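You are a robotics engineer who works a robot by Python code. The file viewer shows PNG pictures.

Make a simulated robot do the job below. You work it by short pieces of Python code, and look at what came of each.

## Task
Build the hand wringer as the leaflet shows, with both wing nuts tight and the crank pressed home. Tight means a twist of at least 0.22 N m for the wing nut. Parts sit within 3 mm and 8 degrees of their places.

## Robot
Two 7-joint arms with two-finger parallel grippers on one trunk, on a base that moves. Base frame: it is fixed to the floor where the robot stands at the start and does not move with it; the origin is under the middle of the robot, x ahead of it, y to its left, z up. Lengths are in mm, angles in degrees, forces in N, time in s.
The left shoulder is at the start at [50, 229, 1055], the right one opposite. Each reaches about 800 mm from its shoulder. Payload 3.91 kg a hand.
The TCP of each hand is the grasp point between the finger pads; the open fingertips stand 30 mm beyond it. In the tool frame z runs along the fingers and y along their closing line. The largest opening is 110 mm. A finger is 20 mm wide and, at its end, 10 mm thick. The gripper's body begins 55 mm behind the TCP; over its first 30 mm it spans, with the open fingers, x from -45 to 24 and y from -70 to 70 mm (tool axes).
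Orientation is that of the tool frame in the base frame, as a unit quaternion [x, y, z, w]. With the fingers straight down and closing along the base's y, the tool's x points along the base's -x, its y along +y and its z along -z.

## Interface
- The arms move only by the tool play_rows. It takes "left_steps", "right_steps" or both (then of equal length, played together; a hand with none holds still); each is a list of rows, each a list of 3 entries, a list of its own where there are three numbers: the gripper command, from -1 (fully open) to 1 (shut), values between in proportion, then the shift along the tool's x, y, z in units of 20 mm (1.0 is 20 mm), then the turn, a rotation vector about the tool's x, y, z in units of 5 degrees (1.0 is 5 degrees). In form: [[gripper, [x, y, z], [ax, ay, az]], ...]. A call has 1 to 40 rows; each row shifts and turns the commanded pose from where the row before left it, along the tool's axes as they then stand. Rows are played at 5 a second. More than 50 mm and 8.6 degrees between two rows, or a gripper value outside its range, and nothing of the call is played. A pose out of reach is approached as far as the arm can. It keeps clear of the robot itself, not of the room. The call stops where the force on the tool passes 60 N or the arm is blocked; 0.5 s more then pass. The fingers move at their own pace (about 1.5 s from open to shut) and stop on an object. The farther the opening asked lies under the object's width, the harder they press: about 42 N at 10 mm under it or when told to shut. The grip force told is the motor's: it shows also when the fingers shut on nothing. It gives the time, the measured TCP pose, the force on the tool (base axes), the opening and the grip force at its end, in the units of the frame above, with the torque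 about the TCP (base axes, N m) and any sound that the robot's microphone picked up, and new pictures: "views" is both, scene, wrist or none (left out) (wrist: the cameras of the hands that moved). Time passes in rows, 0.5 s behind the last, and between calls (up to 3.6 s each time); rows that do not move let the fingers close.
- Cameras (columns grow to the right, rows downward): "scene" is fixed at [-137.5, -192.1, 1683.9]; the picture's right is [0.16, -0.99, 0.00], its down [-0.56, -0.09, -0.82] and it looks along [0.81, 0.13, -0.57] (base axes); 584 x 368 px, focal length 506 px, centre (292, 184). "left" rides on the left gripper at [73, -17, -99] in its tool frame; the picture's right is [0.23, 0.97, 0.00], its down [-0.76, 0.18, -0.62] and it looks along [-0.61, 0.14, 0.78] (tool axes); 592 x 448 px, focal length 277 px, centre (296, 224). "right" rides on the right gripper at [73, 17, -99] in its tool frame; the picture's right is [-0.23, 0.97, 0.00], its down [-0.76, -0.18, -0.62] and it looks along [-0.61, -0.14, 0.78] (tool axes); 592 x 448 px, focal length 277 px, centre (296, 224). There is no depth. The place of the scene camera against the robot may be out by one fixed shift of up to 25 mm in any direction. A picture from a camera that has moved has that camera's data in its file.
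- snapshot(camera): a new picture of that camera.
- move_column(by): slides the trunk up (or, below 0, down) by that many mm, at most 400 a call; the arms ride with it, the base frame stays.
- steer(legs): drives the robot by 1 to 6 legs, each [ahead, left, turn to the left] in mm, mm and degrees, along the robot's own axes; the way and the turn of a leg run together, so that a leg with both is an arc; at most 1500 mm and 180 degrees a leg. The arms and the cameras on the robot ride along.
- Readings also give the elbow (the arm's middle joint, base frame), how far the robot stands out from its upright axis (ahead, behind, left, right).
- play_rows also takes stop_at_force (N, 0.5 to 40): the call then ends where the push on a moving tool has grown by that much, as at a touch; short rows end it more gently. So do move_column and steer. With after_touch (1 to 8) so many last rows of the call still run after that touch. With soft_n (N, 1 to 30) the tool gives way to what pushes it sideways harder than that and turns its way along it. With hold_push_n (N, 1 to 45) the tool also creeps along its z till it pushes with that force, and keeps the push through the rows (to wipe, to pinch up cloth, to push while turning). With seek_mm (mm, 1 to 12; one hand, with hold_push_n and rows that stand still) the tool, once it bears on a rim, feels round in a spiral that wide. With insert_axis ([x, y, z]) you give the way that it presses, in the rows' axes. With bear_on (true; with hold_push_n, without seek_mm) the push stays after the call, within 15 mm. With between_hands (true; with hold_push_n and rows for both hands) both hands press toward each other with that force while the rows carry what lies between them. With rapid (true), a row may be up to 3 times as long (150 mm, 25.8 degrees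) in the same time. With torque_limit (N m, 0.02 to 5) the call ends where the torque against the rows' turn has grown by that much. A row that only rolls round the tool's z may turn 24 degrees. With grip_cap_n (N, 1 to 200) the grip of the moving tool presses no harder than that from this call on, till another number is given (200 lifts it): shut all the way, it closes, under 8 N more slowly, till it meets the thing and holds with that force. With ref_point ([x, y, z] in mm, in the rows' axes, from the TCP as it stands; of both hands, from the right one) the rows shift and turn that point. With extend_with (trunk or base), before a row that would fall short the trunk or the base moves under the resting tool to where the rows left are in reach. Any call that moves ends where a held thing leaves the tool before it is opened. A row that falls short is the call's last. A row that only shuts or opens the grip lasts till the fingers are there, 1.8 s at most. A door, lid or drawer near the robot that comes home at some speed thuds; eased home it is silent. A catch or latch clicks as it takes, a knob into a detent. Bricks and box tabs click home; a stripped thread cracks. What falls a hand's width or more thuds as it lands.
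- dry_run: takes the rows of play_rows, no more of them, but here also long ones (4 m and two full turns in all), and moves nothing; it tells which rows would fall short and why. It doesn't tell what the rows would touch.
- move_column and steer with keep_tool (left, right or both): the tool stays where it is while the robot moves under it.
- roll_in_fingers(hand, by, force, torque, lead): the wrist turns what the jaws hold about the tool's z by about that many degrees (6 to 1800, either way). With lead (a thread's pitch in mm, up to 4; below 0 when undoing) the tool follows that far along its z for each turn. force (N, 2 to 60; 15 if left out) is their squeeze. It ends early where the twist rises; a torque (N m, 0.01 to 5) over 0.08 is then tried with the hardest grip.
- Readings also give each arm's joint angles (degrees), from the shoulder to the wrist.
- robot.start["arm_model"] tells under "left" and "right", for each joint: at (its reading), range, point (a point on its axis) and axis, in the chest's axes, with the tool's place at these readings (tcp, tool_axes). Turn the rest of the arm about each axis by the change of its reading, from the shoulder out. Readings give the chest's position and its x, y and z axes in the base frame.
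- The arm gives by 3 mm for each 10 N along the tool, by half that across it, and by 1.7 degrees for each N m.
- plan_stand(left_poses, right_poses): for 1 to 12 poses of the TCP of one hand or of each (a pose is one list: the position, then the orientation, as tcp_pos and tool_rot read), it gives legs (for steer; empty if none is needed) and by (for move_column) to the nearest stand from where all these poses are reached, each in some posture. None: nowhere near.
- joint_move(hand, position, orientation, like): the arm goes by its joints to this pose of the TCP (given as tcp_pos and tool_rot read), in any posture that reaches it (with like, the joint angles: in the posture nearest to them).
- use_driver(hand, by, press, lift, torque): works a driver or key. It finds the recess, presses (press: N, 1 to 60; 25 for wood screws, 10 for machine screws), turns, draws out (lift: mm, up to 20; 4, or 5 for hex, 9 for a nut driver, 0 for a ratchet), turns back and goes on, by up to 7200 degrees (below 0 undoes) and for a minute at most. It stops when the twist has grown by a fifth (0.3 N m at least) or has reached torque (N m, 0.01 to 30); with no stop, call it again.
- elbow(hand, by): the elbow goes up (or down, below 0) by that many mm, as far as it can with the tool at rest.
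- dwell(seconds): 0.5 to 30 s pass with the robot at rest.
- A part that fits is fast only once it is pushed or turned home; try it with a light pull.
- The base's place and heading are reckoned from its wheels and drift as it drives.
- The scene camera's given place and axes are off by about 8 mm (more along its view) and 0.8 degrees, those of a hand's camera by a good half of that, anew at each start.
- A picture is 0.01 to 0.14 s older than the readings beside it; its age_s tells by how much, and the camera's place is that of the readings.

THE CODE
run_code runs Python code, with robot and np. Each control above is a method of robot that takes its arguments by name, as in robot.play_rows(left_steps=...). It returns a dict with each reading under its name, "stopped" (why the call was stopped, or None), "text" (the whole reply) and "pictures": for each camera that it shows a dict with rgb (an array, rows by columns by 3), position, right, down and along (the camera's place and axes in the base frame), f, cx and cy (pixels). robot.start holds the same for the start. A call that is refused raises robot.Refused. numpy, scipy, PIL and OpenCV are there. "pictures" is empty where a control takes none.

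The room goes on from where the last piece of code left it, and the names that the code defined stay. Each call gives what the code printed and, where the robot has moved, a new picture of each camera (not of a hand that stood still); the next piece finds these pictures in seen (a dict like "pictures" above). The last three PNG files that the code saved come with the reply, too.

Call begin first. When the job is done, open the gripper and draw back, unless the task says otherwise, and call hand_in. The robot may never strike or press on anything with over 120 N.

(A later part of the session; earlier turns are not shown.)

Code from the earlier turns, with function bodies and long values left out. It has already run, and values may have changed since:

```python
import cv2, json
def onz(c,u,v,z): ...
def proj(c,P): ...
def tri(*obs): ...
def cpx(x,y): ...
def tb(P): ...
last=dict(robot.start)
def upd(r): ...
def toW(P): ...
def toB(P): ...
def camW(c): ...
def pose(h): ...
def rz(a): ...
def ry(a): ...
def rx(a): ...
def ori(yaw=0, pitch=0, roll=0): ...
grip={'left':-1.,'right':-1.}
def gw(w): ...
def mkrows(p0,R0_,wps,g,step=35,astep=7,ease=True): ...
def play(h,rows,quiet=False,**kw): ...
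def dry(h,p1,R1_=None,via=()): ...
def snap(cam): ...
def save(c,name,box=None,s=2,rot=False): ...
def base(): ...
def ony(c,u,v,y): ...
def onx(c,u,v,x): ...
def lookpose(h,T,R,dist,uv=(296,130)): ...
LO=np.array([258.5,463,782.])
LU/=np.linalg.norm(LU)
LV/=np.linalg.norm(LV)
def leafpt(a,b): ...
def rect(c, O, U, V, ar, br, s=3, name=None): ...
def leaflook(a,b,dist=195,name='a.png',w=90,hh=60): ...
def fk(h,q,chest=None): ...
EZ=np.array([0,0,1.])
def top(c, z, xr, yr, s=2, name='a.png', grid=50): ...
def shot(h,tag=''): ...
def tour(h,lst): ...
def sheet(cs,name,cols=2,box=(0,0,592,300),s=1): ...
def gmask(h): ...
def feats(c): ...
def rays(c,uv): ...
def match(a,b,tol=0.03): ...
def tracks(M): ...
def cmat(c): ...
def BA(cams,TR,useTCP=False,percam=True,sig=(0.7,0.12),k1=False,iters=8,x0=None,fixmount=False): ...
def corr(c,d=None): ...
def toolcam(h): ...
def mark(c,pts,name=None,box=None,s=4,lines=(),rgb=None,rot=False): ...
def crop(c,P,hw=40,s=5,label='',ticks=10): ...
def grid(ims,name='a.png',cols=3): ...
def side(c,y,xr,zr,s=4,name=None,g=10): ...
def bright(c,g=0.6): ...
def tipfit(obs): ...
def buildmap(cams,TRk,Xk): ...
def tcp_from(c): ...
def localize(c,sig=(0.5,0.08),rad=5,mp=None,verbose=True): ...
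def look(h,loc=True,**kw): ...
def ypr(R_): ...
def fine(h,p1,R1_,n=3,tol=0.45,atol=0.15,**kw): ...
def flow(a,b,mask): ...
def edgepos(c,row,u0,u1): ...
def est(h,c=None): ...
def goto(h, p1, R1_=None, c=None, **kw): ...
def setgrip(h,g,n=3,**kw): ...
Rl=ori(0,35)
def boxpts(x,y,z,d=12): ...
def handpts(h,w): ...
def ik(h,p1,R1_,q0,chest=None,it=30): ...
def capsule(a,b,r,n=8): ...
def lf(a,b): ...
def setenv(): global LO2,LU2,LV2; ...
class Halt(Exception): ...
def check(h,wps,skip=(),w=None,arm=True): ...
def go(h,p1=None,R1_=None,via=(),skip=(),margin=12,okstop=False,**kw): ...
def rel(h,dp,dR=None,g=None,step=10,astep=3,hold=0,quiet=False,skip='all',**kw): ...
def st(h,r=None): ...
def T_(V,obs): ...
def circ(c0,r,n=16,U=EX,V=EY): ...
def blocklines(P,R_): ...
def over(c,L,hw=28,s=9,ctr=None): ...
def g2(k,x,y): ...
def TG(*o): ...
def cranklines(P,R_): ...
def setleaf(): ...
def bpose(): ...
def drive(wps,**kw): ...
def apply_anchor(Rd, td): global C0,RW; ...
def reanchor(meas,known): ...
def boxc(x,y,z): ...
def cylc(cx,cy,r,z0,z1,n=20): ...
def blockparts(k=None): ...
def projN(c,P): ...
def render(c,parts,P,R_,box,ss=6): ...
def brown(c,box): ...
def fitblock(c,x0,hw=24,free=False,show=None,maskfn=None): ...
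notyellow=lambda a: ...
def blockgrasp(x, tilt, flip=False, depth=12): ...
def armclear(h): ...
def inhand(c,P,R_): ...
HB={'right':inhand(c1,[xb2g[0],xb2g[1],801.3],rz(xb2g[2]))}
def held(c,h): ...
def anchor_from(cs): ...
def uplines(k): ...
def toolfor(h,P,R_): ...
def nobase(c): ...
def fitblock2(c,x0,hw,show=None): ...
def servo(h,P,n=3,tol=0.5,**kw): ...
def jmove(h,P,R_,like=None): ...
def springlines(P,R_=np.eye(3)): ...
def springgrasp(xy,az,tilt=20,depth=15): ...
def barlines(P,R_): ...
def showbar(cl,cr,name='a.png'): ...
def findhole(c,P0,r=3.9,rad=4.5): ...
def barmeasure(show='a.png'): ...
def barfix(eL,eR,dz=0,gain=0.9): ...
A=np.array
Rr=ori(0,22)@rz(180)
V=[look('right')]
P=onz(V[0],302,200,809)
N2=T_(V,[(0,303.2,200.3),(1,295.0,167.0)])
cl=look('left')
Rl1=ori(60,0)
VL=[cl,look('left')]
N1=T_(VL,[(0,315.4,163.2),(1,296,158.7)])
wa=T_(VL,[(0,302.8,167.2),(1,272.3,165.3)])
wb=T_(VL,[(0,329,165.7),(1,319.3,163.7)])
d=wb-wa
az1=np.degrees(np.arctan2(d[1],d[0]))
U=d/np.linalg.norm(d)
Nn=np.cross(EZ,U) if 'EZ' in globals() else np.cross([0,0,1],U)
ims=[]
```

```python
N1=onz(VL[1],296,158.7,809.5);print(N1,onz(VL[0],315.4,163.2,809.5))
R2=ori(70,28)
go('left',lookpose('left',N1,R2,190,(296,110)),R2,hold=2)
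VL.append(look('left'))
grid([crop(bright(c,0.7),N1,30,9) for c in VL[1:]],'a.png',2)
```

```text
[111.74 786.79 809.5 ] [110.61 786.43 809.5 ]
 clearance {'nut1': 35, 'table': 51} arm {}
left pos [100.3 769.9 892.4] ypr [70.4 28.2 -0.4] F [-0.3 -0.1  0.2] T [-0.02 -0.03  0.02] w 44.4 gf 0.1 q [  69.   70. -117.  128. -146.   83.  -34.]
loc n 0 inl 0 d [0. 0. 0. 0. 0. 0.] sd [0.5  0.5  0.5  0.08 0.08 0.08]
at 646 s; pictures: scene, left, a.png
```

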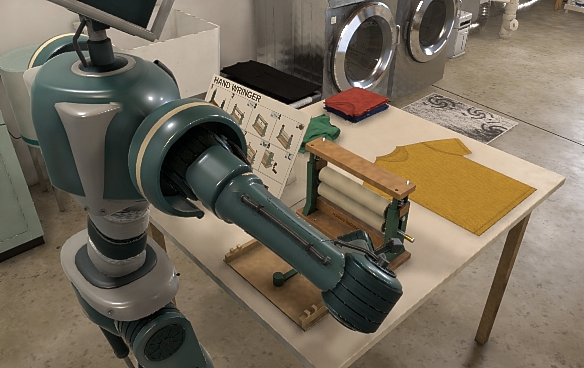

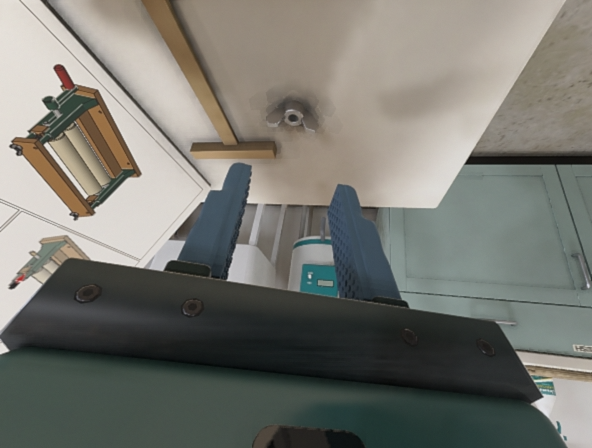

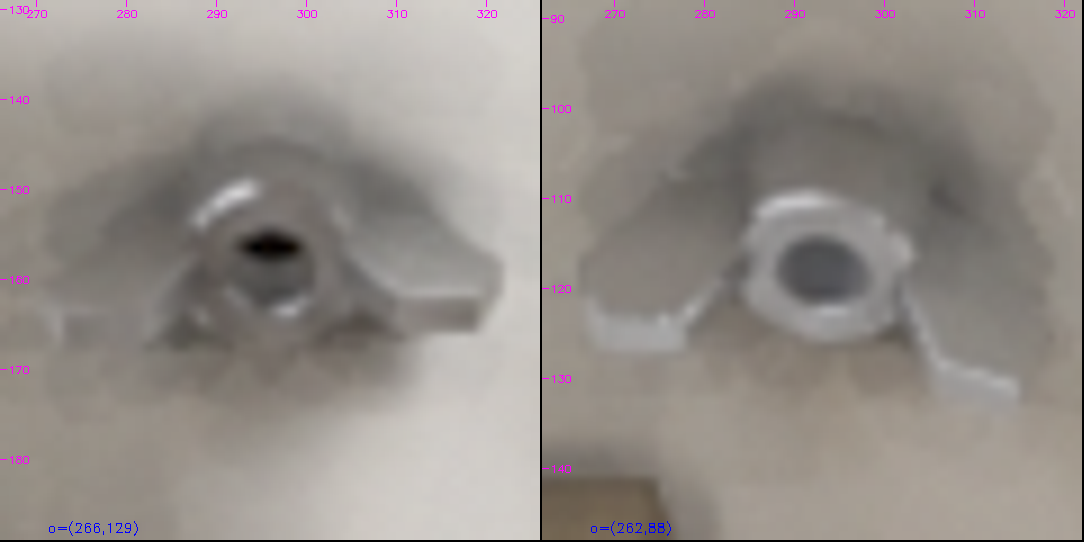

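```python
N1=T_(VL,[(0,315.4,163.2),(1,296,158.7),(2,293.2,118.2)])
wa=T_(VL,[(0,302.8,167.2),(1,272.3,165.3),(2,267.3,124.6)]);wb=T_(VL,[(0,329,165.7),(1,319.3,163.7),(2,314.7,132)])
d=wb-wa;az1=np.degrees(np.arctan2(d[1],d[0]));print(np.linalg.norm(d),az1,(wa+wb)/2)
NK=dict(r=6.2,h=9.0,H=17.0,W=16.7,w1=15.2,w0=9,t=1.6)
def nutlines(P,R_):
    # P: centre of the nut's underside; x along the wings
    k=NK;L=[circ([0,0,0],k['r']),circ([0,0,k['h']],k['r']-0.3),circ([0,0,k['h']],3)]
    for s in(-1,1):
        L.append([(s*k['w0'],-k['t'],k['H']),(s*k['w1'],-k['t'],k['H']),(s*k['w1'],k['t'],k['H']),(s*k['w0'],k['t'],k['H']),(s*k['w0'],-k['t'],k['H'])])
        L.append([(s*k['w1'],0,k['H']),(s*k['W'],0,k['H']-4),(s*k['r'],0,1)])
    return [[np.array(P)+R_@np.array(p_,float) for p_ in l] for l in L]
grid([over(bright(c,0.7),nutlines([N1[0],N1[1],801.3],rz(az1)),30,7) for c in VL]+[over(c,nutlines([204.1,54.7,801.3],rz(-103.1)),30,7) for c in V],'a.png',3)
```

```text
[111.07 786.19 810.32] 0.7
[125.32 781.89 819.85] 1.04
[ 96.79 789.76 818.54] 1.06
29.628026721528922 164.58023702676303 [111.05 785.83 819.2 ]
at 646 s; pictures: a.png
```

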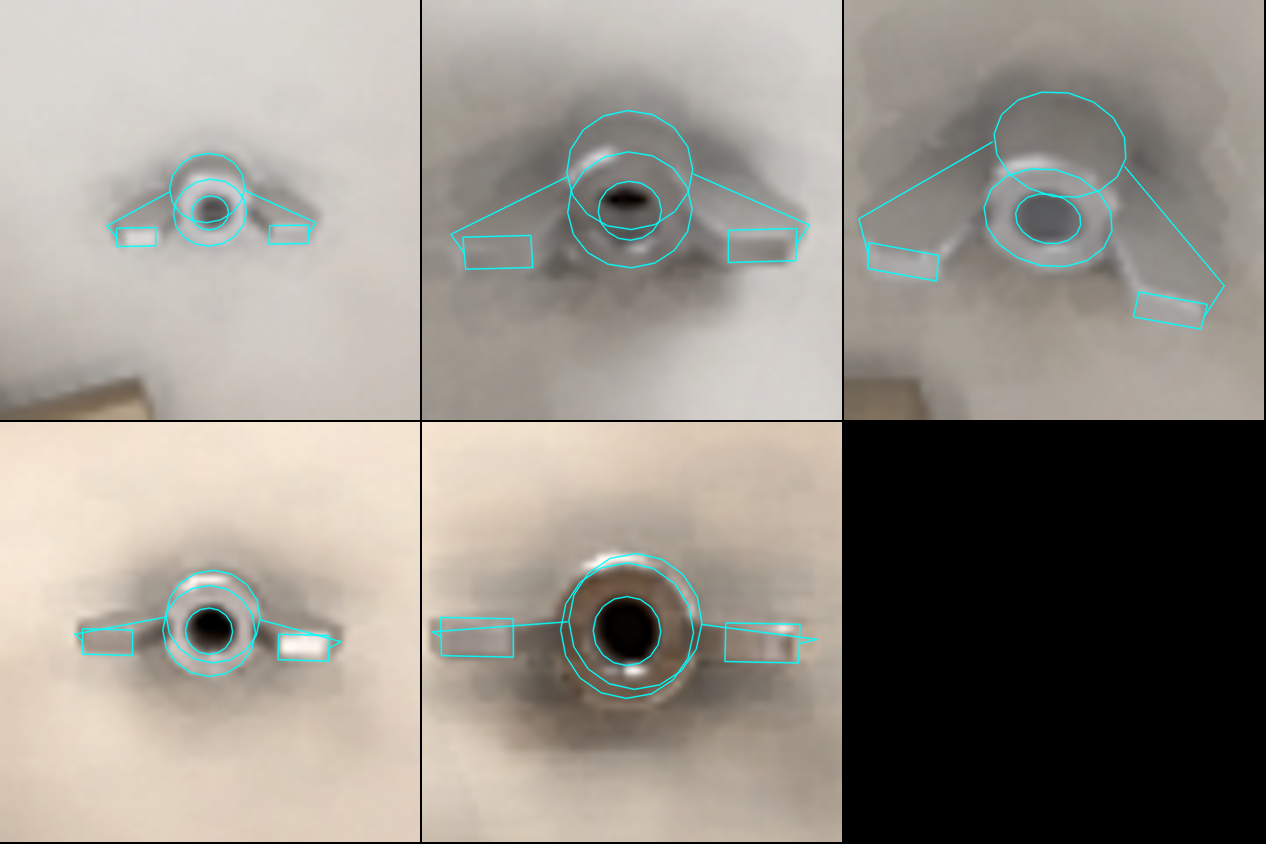

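```python
N2=A([204.0,54.8,801.3]);az2=-103.1
go('right',A([200,55,890.]),ori(-150,0),g=gw(36))
go('right',A([204,54.8,856.]),ori(az2),hold=3)
c=look('right');print(c['tcpv'],ypr(c['Rv']))
grid([over(bright(c,0.8),nutlines(N2,rz(az2)),36,9),crop(bright(c,0.8),N2+[0,0,9],36,9)],'a.png',2)
```

```text
clearance {'upR': 40, 'cradle': 21, 'topbar': 32, 'table': 33} arm {}
right pos [198.7  54.3 889.7] ypr [-150.3   -0.     0.1] F [ 0.8  0.1 -1. ] T [-0.03 -0.05  0.02] w 35.9 gf 0.1 q [  41.   69.  -67.  106. -113.   72.    8.]
 clearance {'upR': 32, 'rollers': 51, 'cradle': 30, 'topbar': 25, 'table': 24} arm {}
right pos [205.6  55.  854. ] ypr [-102.8    0.2   -0.1] F [-0.4 -0.3  0.4] T [ 0.03 -0.01 -0.02] w 35.9 gf 0.1 q [  42.   66.  -71.  100. -114.   68.  -40.]
loc n 90 inl 57 d [ 0.14 -0.07 -0.08  0.04 -0.02  0.1 ] sd [0.46 0.41 0.42 0.02 0.02 0.02]
[206.08  53.96 855.18] [-102.77    0.06    0.03]
at 650 s; pictures: scene, right, a.png
```

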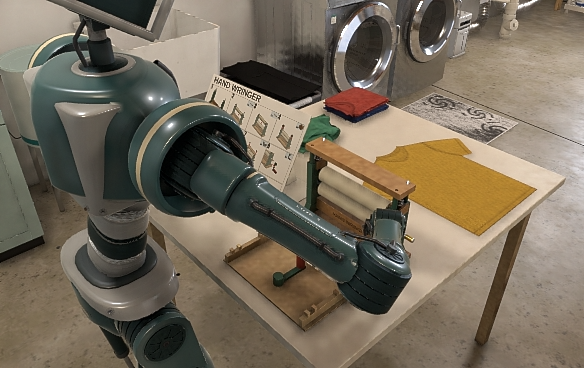

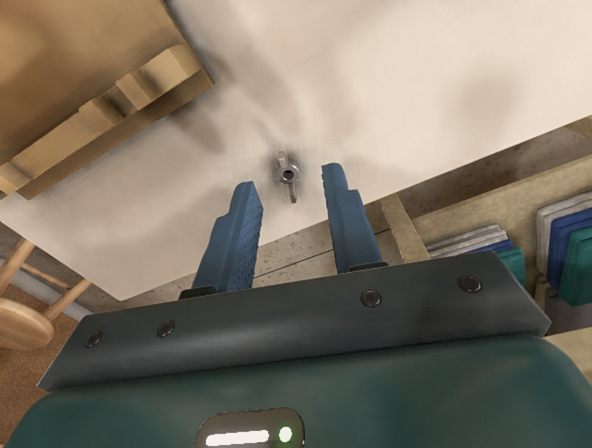

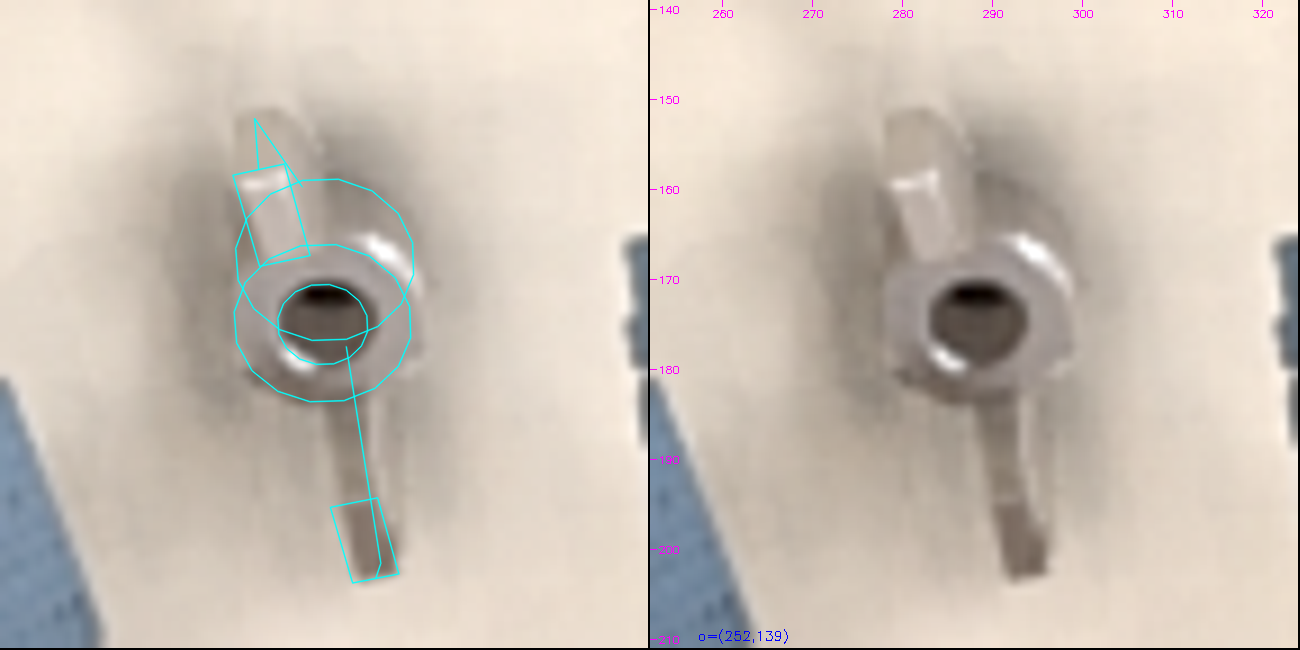

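```python
N2t=onz(c,288.4,174.8,810.3);print(N2t)
N2=A([N2t[0],N2t[1],801.3])
goto('right',A([N2[0],N2[1],833.0]),ori(az2),c=c,step=6,hold=2,skip=('table',),stop_at_force=8)
c=look('right');print(c['tcpv'],ypr(c['Rv']))
grid([over(bright(c,0.8),nutlines(N2,rz(az2)),36,9),crop(bright(c,0.8),N2+[0,0,9],36,9)],'a.png',2)
```

```text
[204.38  54.84 810.3 ]
 clearance {'upR': 58, 'cradle': 37} arm {}
right pos [203.8  56.5 833. ] ypr [-103.3    0.1   -0. ] F [ 0.1 -0.7 -0.2] T [-0.01 -0.03  0.  ] w 35.9 gf 0.1 q [  40.   64.  -72.   97. -116.   66.  -40.]
loc n 41 inl 24 d [ 0.15 -0.17  0.17 -0.1  -0.01  0.11] sd [0.48 0.44 0.46 0.03 0.03 0.03]
[205.23  56.37 833.53] [-103.35    0.13    0.02]
at 652 s; pictures: scene, right, a.png
```

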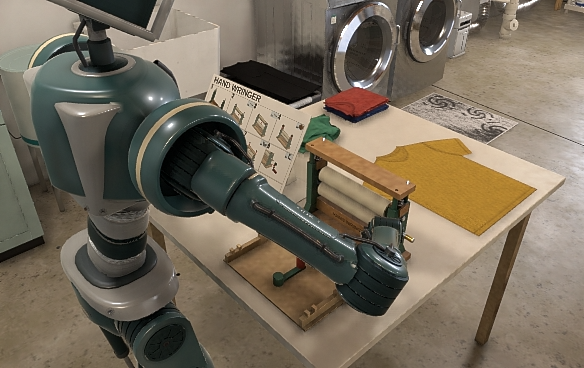

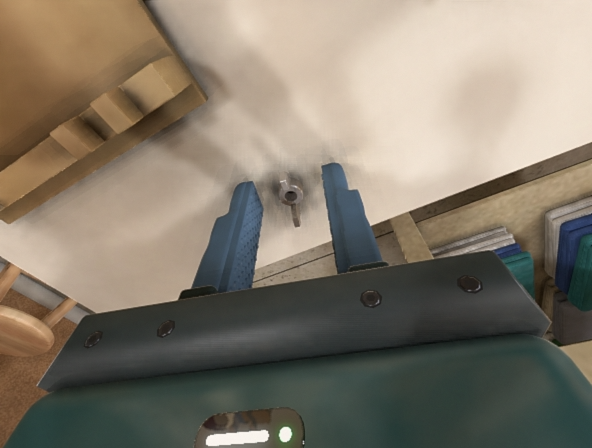

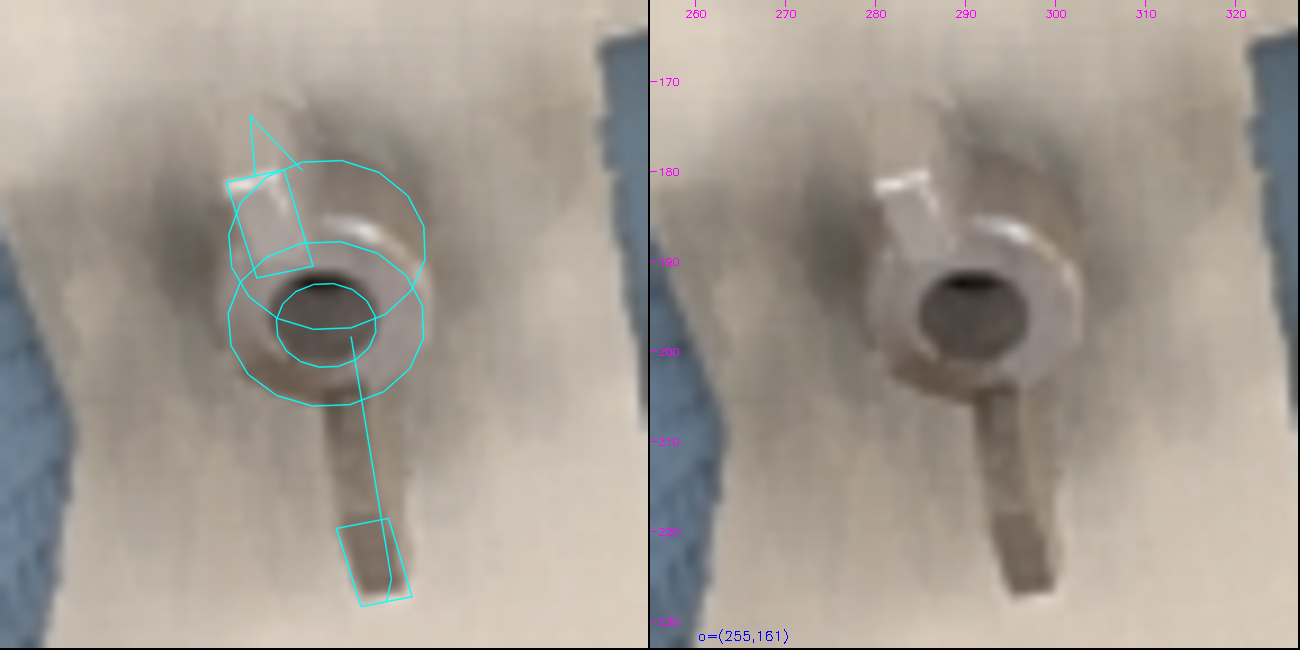

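```python
def holefit(c,P,R_=np.eye(3),r=3.3,rad=2.5):
    # centre of the dark bore on the plane through P
    U_,V_=R_[:,0],R_[:,1]
    im=rect(c,np.array(P,float),U_,V_,(-9,9),(-9,9),10).astype(float).mean(2)
    yy,xx=np.mgrid[-45:46,-45:46]/10;rr=np.hypot(xx,yy)
    k=((rr>r+0.15)&(rr<r+1.1)).astype(float);k/=k.sum();k2=((rr<r-0.15)&(rr>r-1.3)).astype(float);k-=k2/k2.sum()
    sc=cv2.filter2D(im,-1,k);y,x=np.mgrid[-90:91,-90:91]/10
    sc=np.where(np.hypot(x,y)<rad,sc,-1e9);j=np.unravel_index(sc.argmax(),sc.shape)
    return np.array(P)+U_*x[j]+V_*y[j],sc.max()
Ph,s_=holefit(c,N2+[0,0,9]);print(Ph,s_,onz(c,290.9,196.2,810.3));print('in tool',c['Rv'].T@(Ph-c['tcpv']))
e=Ph-c['tcpv'];rel('right',[e[0]*0.8,e[1]*0.8,-1.6],hold=2)
c=look('right');Ph,s_=holefit(c,N2+[0,0,9]);print(c['tcpv'],Ph,s_,'in tool',c['Rv'].T@(Ph-c['tcpv']))
```

```text
[204.58  55.54 810.3 ] 53.67392885866783 [204.51  55.49 810.3 ]
in tool [-0.9  -0.45 23.23]
right pos [204.3  55.  832.1] ypr [-103.3    0.1   -0. ] F [0.2 0.2 0.4] T [-0.02  0.01  0.02] w 35.9 gf 0.2 q [  40.   64.  -72.   97. -116.   66.  -40.]
loc n 49 inl 25 d [ 0.17 -0.02 -0.02  0.02 -0.03  0.12] sd [0.48 0.44 0.46 0.03 0.03 0.03]
[203.93  55.64 831.85] [203.88  55.54 810.3 ] 55.301932685043006 in tool [-0.06 -0.04 21.55]
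at 653 s; pictures: scene
```

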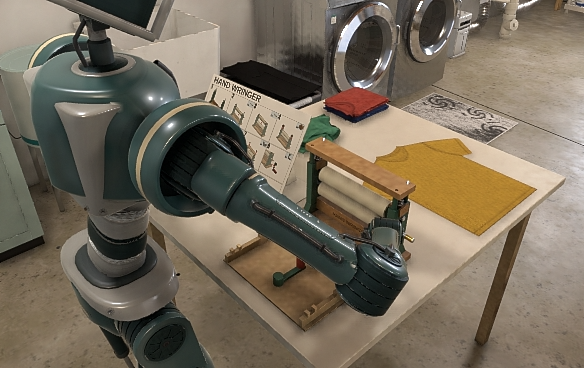

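```python
setgrip('right',gw(20),3)
setgrip('right',1,5,grip_cap_n=10)
setgrip('right',1,3,grip_cap_n=40)
c0=look('right')
rel('right',[0,0,40],step=8,hold=2)
c=look('right')
tc=toolcam('right');tc['rgb']=c['rgb']
Rn=np.diag([1,-1,-1.])
grid([crop(bright(c0,0.8),(291,197),36,9),over(bright(tc,0.8),nutlines([0,0,30.55],Rn),36,9)],'a.png',2)
```

```text
right pos [204.2  55.1 832.1] ypr [-103.3    0.1   -0. ] F [0.2 0.  0. ] T [-0.02  0.01 -0.02] w 20.0 gf 0.0 q [  40.   64.  -72.   97. -116.   66.  -40.]
right pos [204.3  55.1 832.1] ypr [-103.3    0.1   -0. ] F [-0.1 -0.8 -0.4] T [ 0.03 -0.    0.03] w 11.9 gf 14.6 q [  40.   64.  -72.   97. -116.   66.  -40.]
right pos [204.2  55.1 832.1] ypr [-103.3    0.1   -0. ] F [-0.4  0.7 -0.4] T [ 0.03 -0.02  0.01] w 11.8 gf 41.4 q [  40.   64.  -72.   97. -116.   66.  -40.]
loc n 37 inl 27 d [ 0.19 -0.04  0.03  0.01 -0.03  0.11] sd [0.47 0.44 0.46 0.03 0.03 0.03]
right pos [202.8  54.9 872.4] ypr [-103.5    0.1   -0. ] F [-0.1 -0.6 -0.6] T [-0.01  0.01 -0.03] w 11.8 gf 40.7 q [  42.   67.  -70.  103. -113.   70.  -39.]
loc n 73 inl 51 d [ 0.29 -0.03 -0.   -0.01 -0.06  0.15] sd [0.47 0.42 0.43 0.02 0.02 0.02]
at 658 s; pictures: scene, right, a.png
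```

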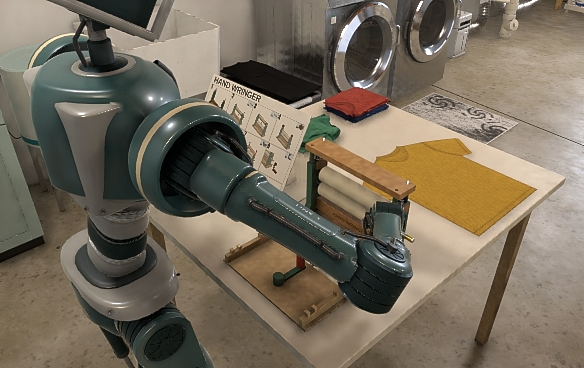

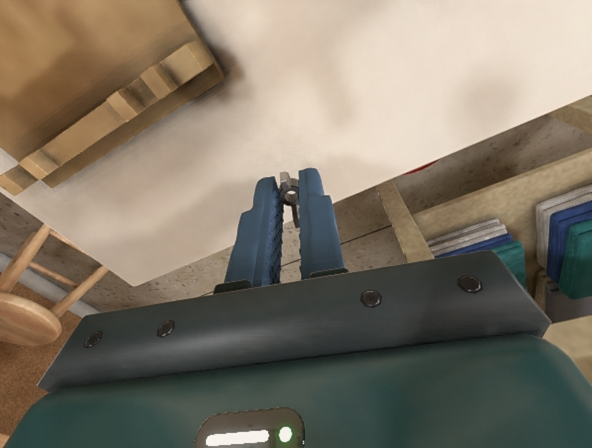

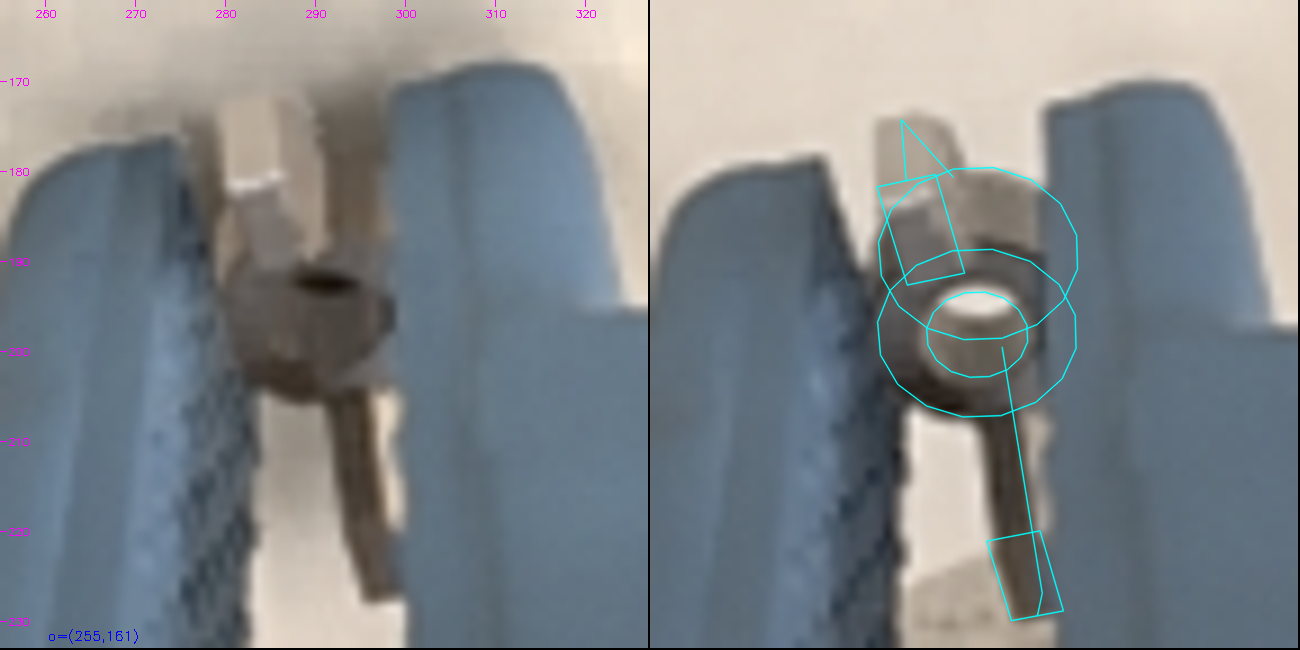

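```python
HB['right']=(A([0,0,30.55]),Rn.copy())
SR=A([372.7,131.5,1037.4]);SL=A([367.9,402.1,1037.4])
go('right',A([372.7,131.5,1100.]),ori(-103),via=[(A([205,55,1000.]),ori(-103)),(A([240,70,1105.]),ori(-103))],hold=2)
VS=[look('right')]
go('right',A([372.7,131.5,1100.]),ori(-20),hold=2)
VS.append(look('right'))
def studlines(S,h=9): return [circ(S,3),circ(S-[0,0,h],3)]
grid([crop(c,SR,25,12) for c in VS]+[over(c,studlines(SR),25,12,SR) for c in VS],'a.png',2)
```

```text
clearance {'upR': 32, 'cradle': 45, 'topbar': 41, 'table': 57} arm {}
right pos [ 370.1  131.1 1098.8] ypr [-102.8   -0.1   -0.1] F [-0.1  0.1  0. ] T [-0.01  0.01 -0.01] w 11.8 gf 41.2 q [  76.   41.  -63.   75. -105.  104.  -45.]
loc n 169 inl 122 d [ 0.27  0.32  0.6  -0.05  0.03  0.03] sd [0.24 0.16 0.28 0.01 0.01 0.01]
 clearance {'upR': 31, 'topbar': 40} arm {}
right pos [ 374.8  131.4 1100.3] ypr [-19.9  -0.2   0. ] F [-0.1 -0.1 -0.3] T [-0.01  0.01  0.01] w 11.8 gf 41.3 q [  80.   41.  -68.   74. -102.  102. -128.]
loc n 366 inl 310 d [-0.13  1.19 -0.37  0.03 -0.02  0.09] sd [0.2  0.19 0.15 0.01 0.02 0.01]
at 665 s; pictures: scene, right, a.png
```

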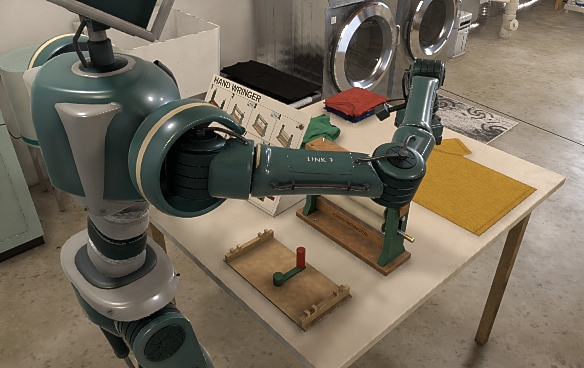

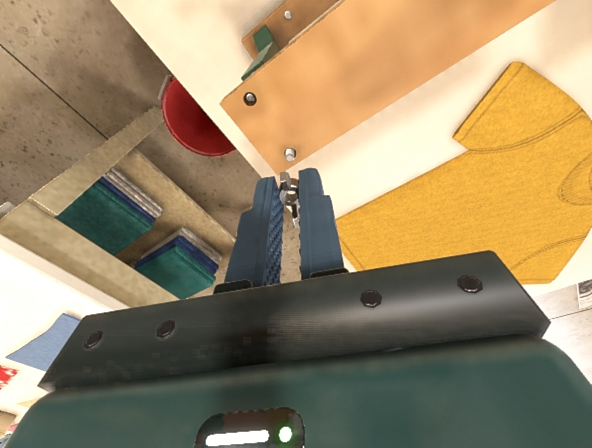

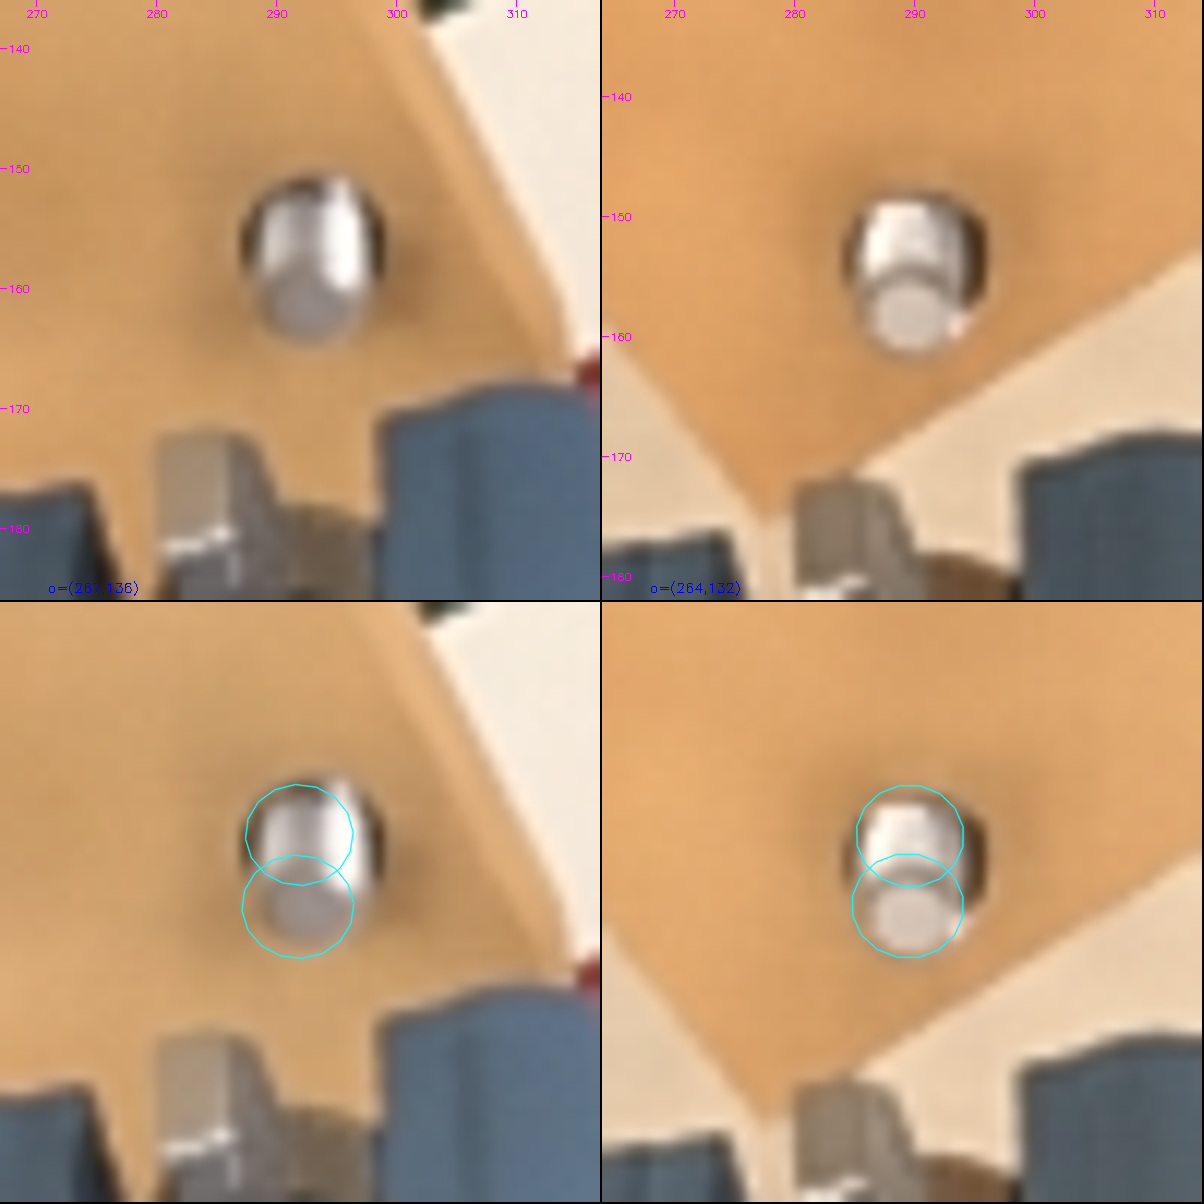

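```python
SR=T_(VS,[(0,292.7,161.0),(1,289.8,158.3)])
print([onz(VS[0],292.7,161,1037.4),onz(VS[1],289.8,158.3,1037.4)])
c=VS[1]
goto('right',SR+[0,0,30.55+9],ori(-20),c=c,step=6,hold=2,skip=('topbar','upR'))
c=servo('right',SR+[0,0,9],n=4,tol=0.35)
print(ypr(c['Rv']))
grid([crop(c,SR,25,12),over(c,studlines(SR)+nutlines(*held(c,'right')),25,12,SR)],'a.png',2)
```

```text
[ 373.34  131.39 1037.32] 0.12
[array([ 373.34,  131.52, 1037.4 ]), array([ 373.35,  131.31, 1037.4 ])]
right pos [ 371.8  132.2 1075.8] ypr [-20.3   0.2   0.1] F [ 0.1 -0.4  0.2] T [-0.01  0.02  0.03] w 11.8 gf 40.8 q [  77.   42.  -69.   76. -102.   99. -127.]
 servo e [ 1.01 -1.02  0.48] inl 295 sd [0.2  0.19 0.16]
 servo e [-0.08 -0.14 -0.39] inl 260 sd [0.24 0.23 0.19]
[-20.15   0.23   0.08]
at 667 s; pictures: scene, right, a.png
```

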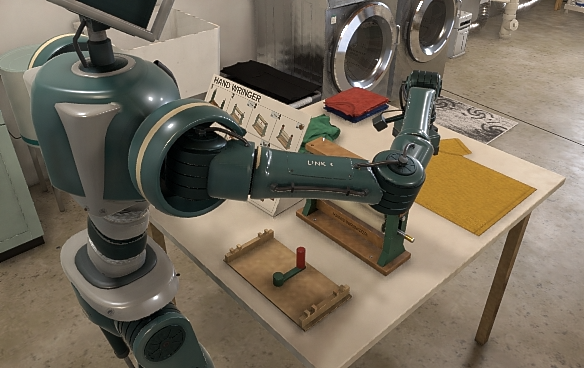

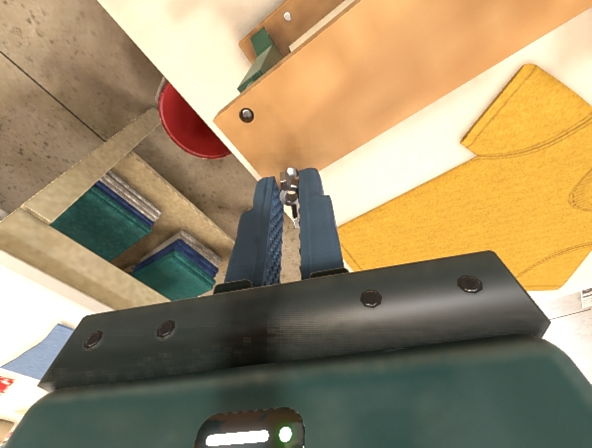

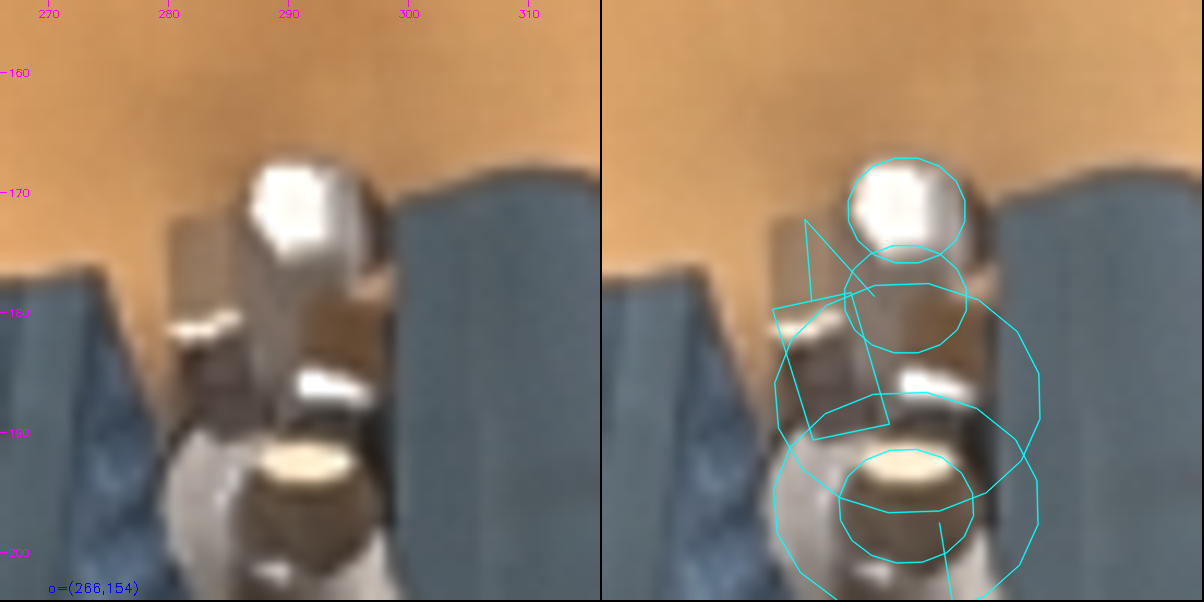

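```python
r=rel('right',[0,0,-14],step=1.0,stop_at_force=3,okstop=True);print(r['text'])
c=look('right');print(held(c,'right')[0]-SR)
grid([crop(c,SR,25,12),over(c,studlines(SR)+nutlines(*held(c,'right')),25,12,SR)],'a.png',2)
```

```text
right pos [ 373.2  129.9 1069.3] ypr [-20.3   0.2   0.1] F [-0.6 -1.   0.5] T [-0.01  0.01 -0.01] w 11.8 gf 41.5 q [  77.   42.  -69.   75. -103.   98. -128.]
    stopped in row 11 (right hand): the force on the tool changed by as much as was asked; the commanded pose now lies on the row's line, as far along as the tool got
clock: 669.8
left_tcp_pos: [1053.8, 380.0, 892.3]
left_tool_rot: [-0.269, 0.932, 0.065, 0.233]
left_force: [0.4, -0.2, 0.0]
left_ft_torque: [0.02, 0.03, 0.02]
left_width: 44.4
left_finger_force: 0.1
left_joint angles: [69.4, 69.6, -116.9, 128.3, -146.2, 83.2, -34.4]
left_elbow: [1039.5, 580.8, 1217.2]
right_tcp_pos: [874.8, -292.4, 1069.3]
right_tool_rot: [0.487, 0.873, 0.0, 0.002]
right_force: [-1.1, -0.4, 0.5]
right_ft_torque: [0.0, 0.01, -0.01]
right_width: 11.8
right_finger_force: 41.5
right_joint angles: [76.7, 41.6, -69.4, 75.2, -102.8, 98.4, -127.7]
right_elbow: [583.4, -240.4, 1218.8]
right joints allow a turn about the tool's z of: [300.0, -40.0]
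trunk travel left (down, up): [-489.0, 14.0]
robot x, y, heading: [597.6, 271.0, -36.9]
stands out: [603.0, 295.0, 580.0, 490.0]
chest position: [600.2, 269.6, 1268.5]
chest axes: [[0.8007, -0.5991, 0.0001], [0.5991, 0.8007, 0.0], [0.0, 0.0, 1.0]]
stops so far: 2, the hardest at 63 N
stopped in row 11 (right hand): the force on the tool changed by as much as was asked; the commanded pose now lies on the row's line, as far along as the tool got
loc n 357 inl 295 d [ 0.45 -0.41 -1.14 -0.06 -0.02  0.04] sd [0.19 0.18 0.15 0.01 0.02 0.01]
[ 0.52 -0.57  2.36]
at 670 s; pictures: scene, right, a.png
```

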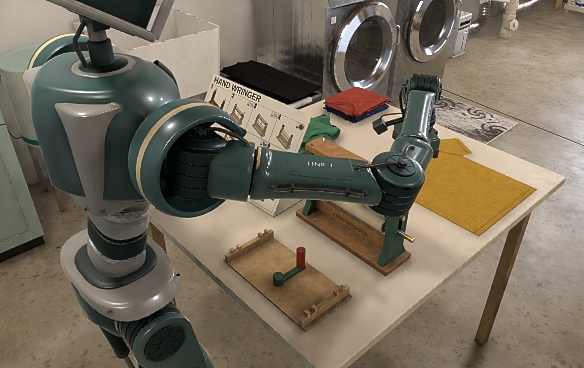

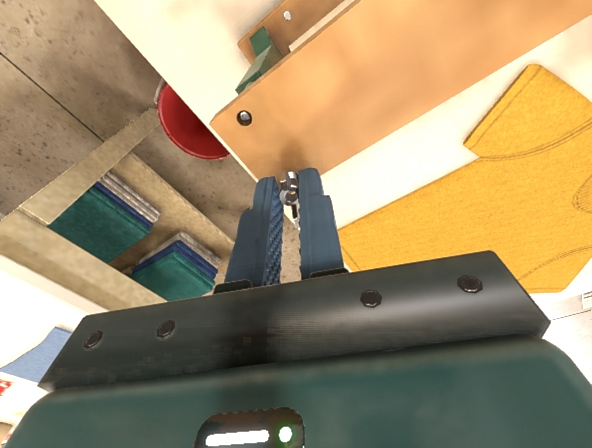

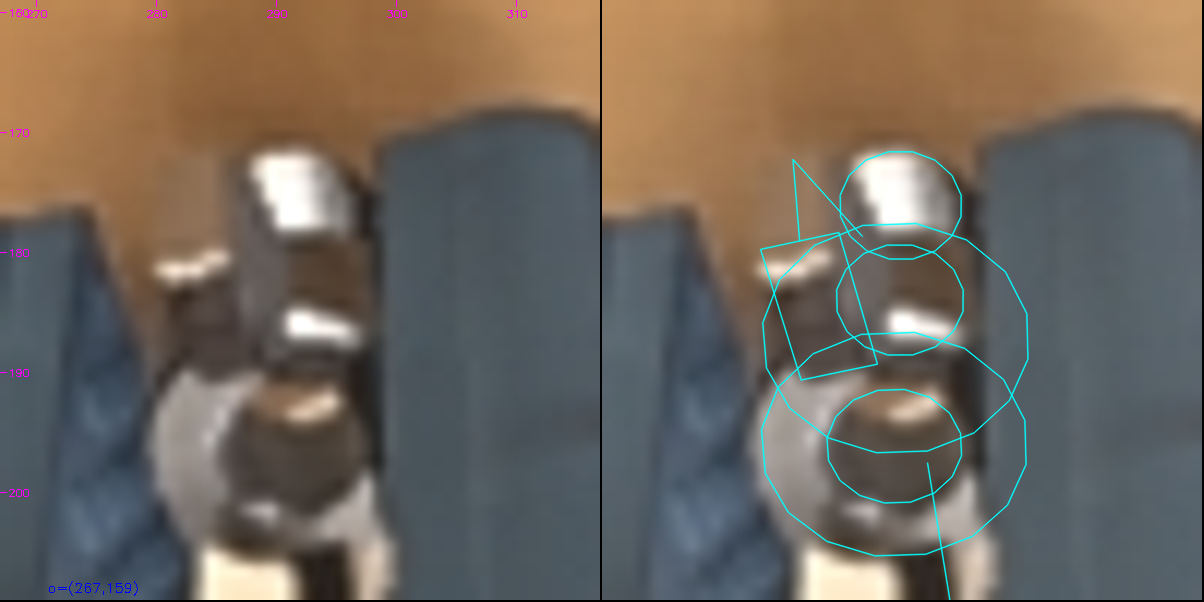

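```python
c=servo('right',SR+[0,0,2.3],n=3,tol=0.3)
Z=[0,0,0]
r=play('right',[[1,Z,Z]]*12,hold_push_n=4);print(r['text'].split('\n')[-2:])
c=look('right');print(held(c,'right')[0]-SR)
grid([crop(c,SR,25,12),over(c,studlines(SR)+nutlines(*held(c,'right')),25,12,SR)],'a.png',2)
```

```text
servo e [-0.55  0.5   0.03] inl 249 sd [0.22 0.22 0.18]
 servo e [ 0.77 -0.35  0.36] inl 297 sd [0.21 0.2  0.17]
 servo e [ 0.17  0.44 -0.76] inl 272 sd [0.19 0.19 0.16]
 servo e [-0.48 -0.37 -0.74] inl 295 sd [0.2  0.19 0.16]
right pos [ 371.8  131.7 1066.7] ypr [-20.1   0.1   0.1] F [-3.6  0.4  4.1] T [-0.04  0.11 -0.02] w 11.8 gf 40.8 q [  76.   42.  -70.   75. -103.   98. -128.]
['chest axes: [[0.8007, -0.5991, 0.0008], [0.5991, 0.8007, -0.0002], [-0.0005, 0.0006, 1.0]]', 'stops so far: 2, the hardest at 63 N']
loc n 325 inl 268 d [ 0.56  0.75  0.21  0.07 -0.08  0.16] sd [0.19 0.19 0.15 0.01 0.02 0.01]
[-0.87  0.46 -0.81]
at 674 s; pictures: scene, right, a.png
```

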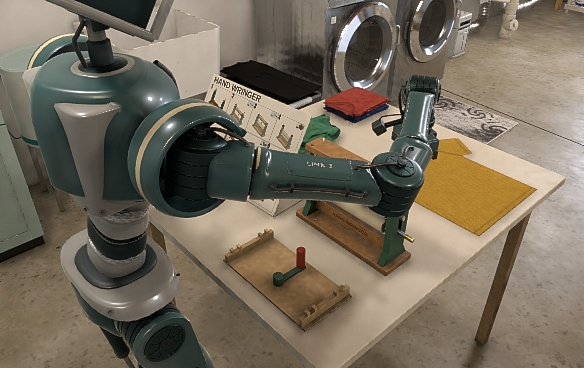

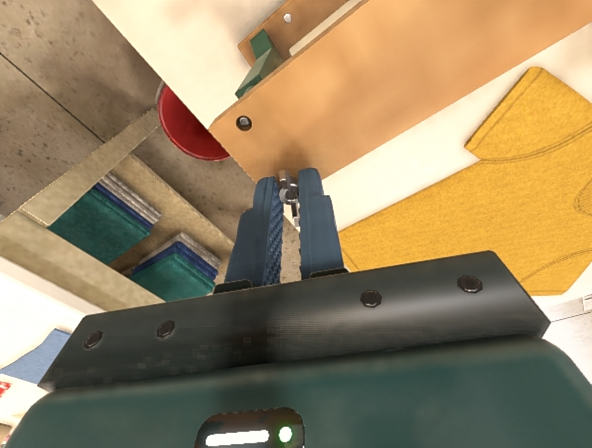

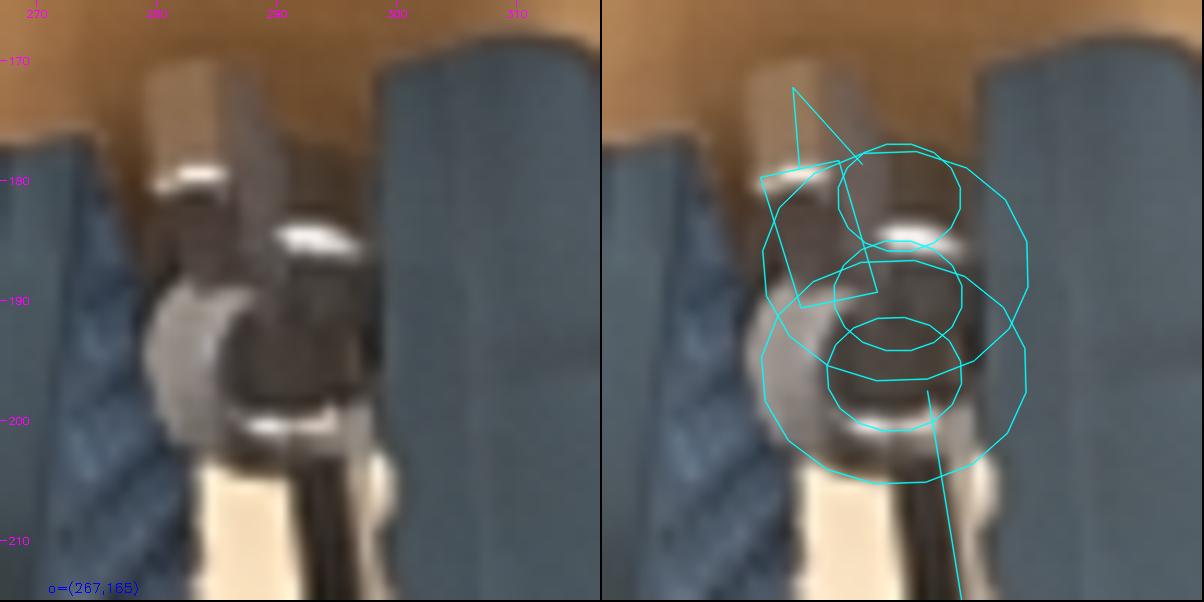

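```python
def roll(h,deg,step=12,g=None,dz=0,tail=2,**kw):
    g=grip[h] if g is None else g;n=int(np.ceil(abs(deg)/step))
    rows=[[g,[0,0,dz/n/20],[0,0,deg/n/5]]]*n+[[g,Z,Z]]*tail
    return play(h,rows,**kw)
rel('right',[-0.4,0,0],hold=3)
for i in range(3):
    r=roll('right',90,step=10,hold_push_n=4,torque_limit=0.15,tail=3);print(r['stopped'],[l for l in r['text'].split('\n') if 'sound' in l or 'heard' in l])
    if r['stopped']: break
c=look('right');print(held(c,'right')[0]-SR)
grid([crop(c,SR,25,12),over(c,studlines(SR)+nutlines(*held(c,'right')),25,12,SR)],'a.png',2)
```

```text
right pos [ 371.7  131.6 1066.7] ypr [-20.1   0.2   0.1] F [-1.6  0.6  6.2] T [-0.03  0.08  0.  ] w 11.8 gf 41.3 q [  76.   42.  -70.   75. -103.   98. -128.]
right pos [ 372.1  131.8 1066.4] ypr [-110.2   -0.3    0.2] F [-0.3 -1.   2.5] T [ 0.    0.06 -0.02] w 11.8 gf 41.1 q [  74.   41.  -64.   75. -106.  100.  -38.]
None []
right pos [ 372.8  131.2 1066.1] ypr [159.9  -0.5  -0. ] F [-0.7 -0.9  3.9] T [0.   0.   0.07] w 11.8 gf 41.1 q [  70.   39.  -58.   76. -110.  103.   51.]
None []
right pos [ 372.3  131.  1065.9] ypr [69.7  0.2 -0.3] F [-0.2 -0.5  3. ] T [0.   0.03 0.01] w 11.8 gf 41.2 q [  66.   37.  -50.   76. -116.  107.  139.]
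None []
loc n 53 inl 34 d [-0.61  0.43 -0.38  0.02  0.06  0.18] sd [0.33 0.34 0.32 0.04 0.03 0.04]
[-0.39 -0.63 -1.69]
at 683 s; pictures: scene, right, a.png
```

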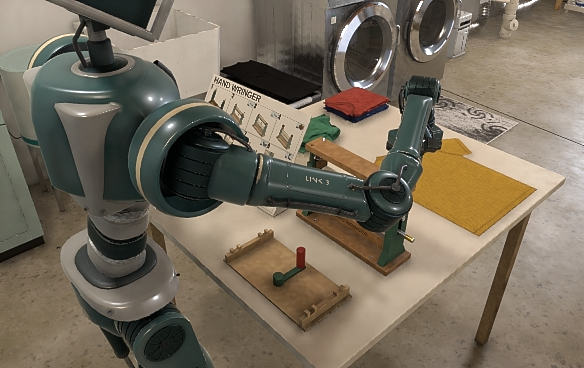

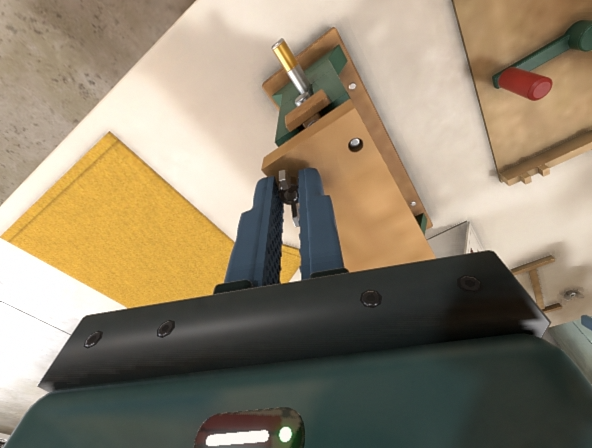

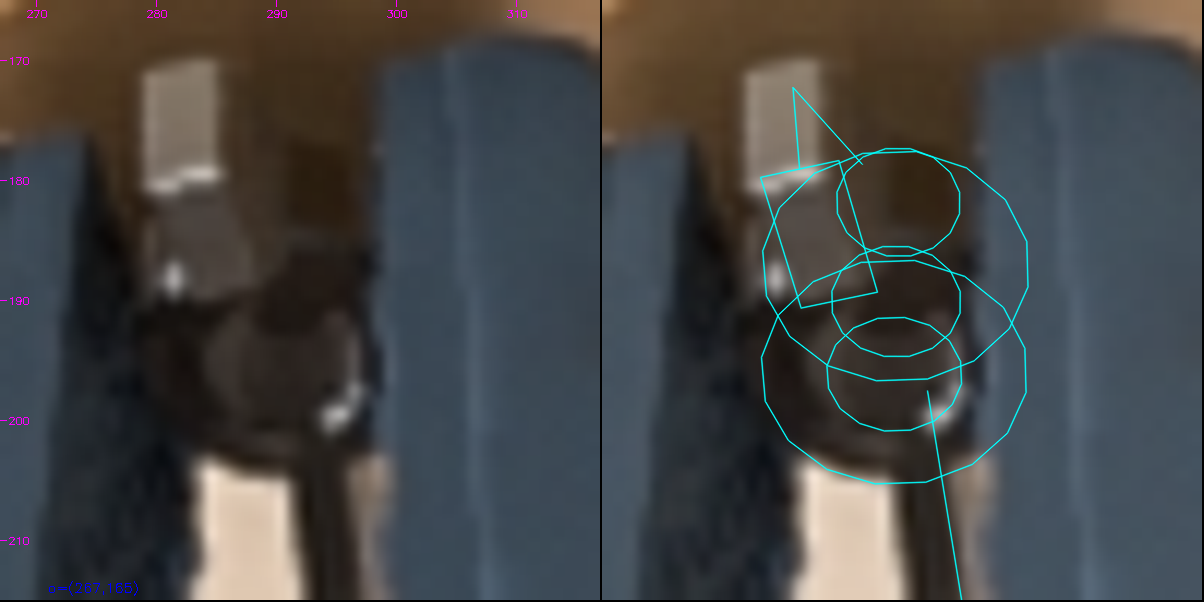

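```python
for i in range(3):
    r=rel('right',[0,0,0.9],hold=3)
    if last['right_force'][2]<-2.5: break
print(last['right_force'])
```

```text
right pos [ 372.3  131.  1065.9] ypr [69.7  0.2 -0.3] F [0.7 0.1 2.8] T [0.02 0.04 0.06] w 11.8 gf 41.0 q [  66.   37.  -51.   76. -115.  106.  140.]
right pos [ 372.3  131.  1065.9] ypr [69.7  0.  -0.4] F [-0.   0.4  2.5] T [0.03 0.05 0.  ] w 11.8 gf 41.3 q [  66.   37.  -51.   76. -115.  106.  140.]
right pos [ 372.3  131.  1065.9] ypr [69.7  0.  -0.4] F [-0.4 -0.4  1.5] T [0.03 0.02 0.02] w 11.8 gf 40.6 q [  66.   37.  -51.   76. -115.  106.  140.]
[-0.6, -0.1, 1.5]
at 686 s; pictures: scene
```

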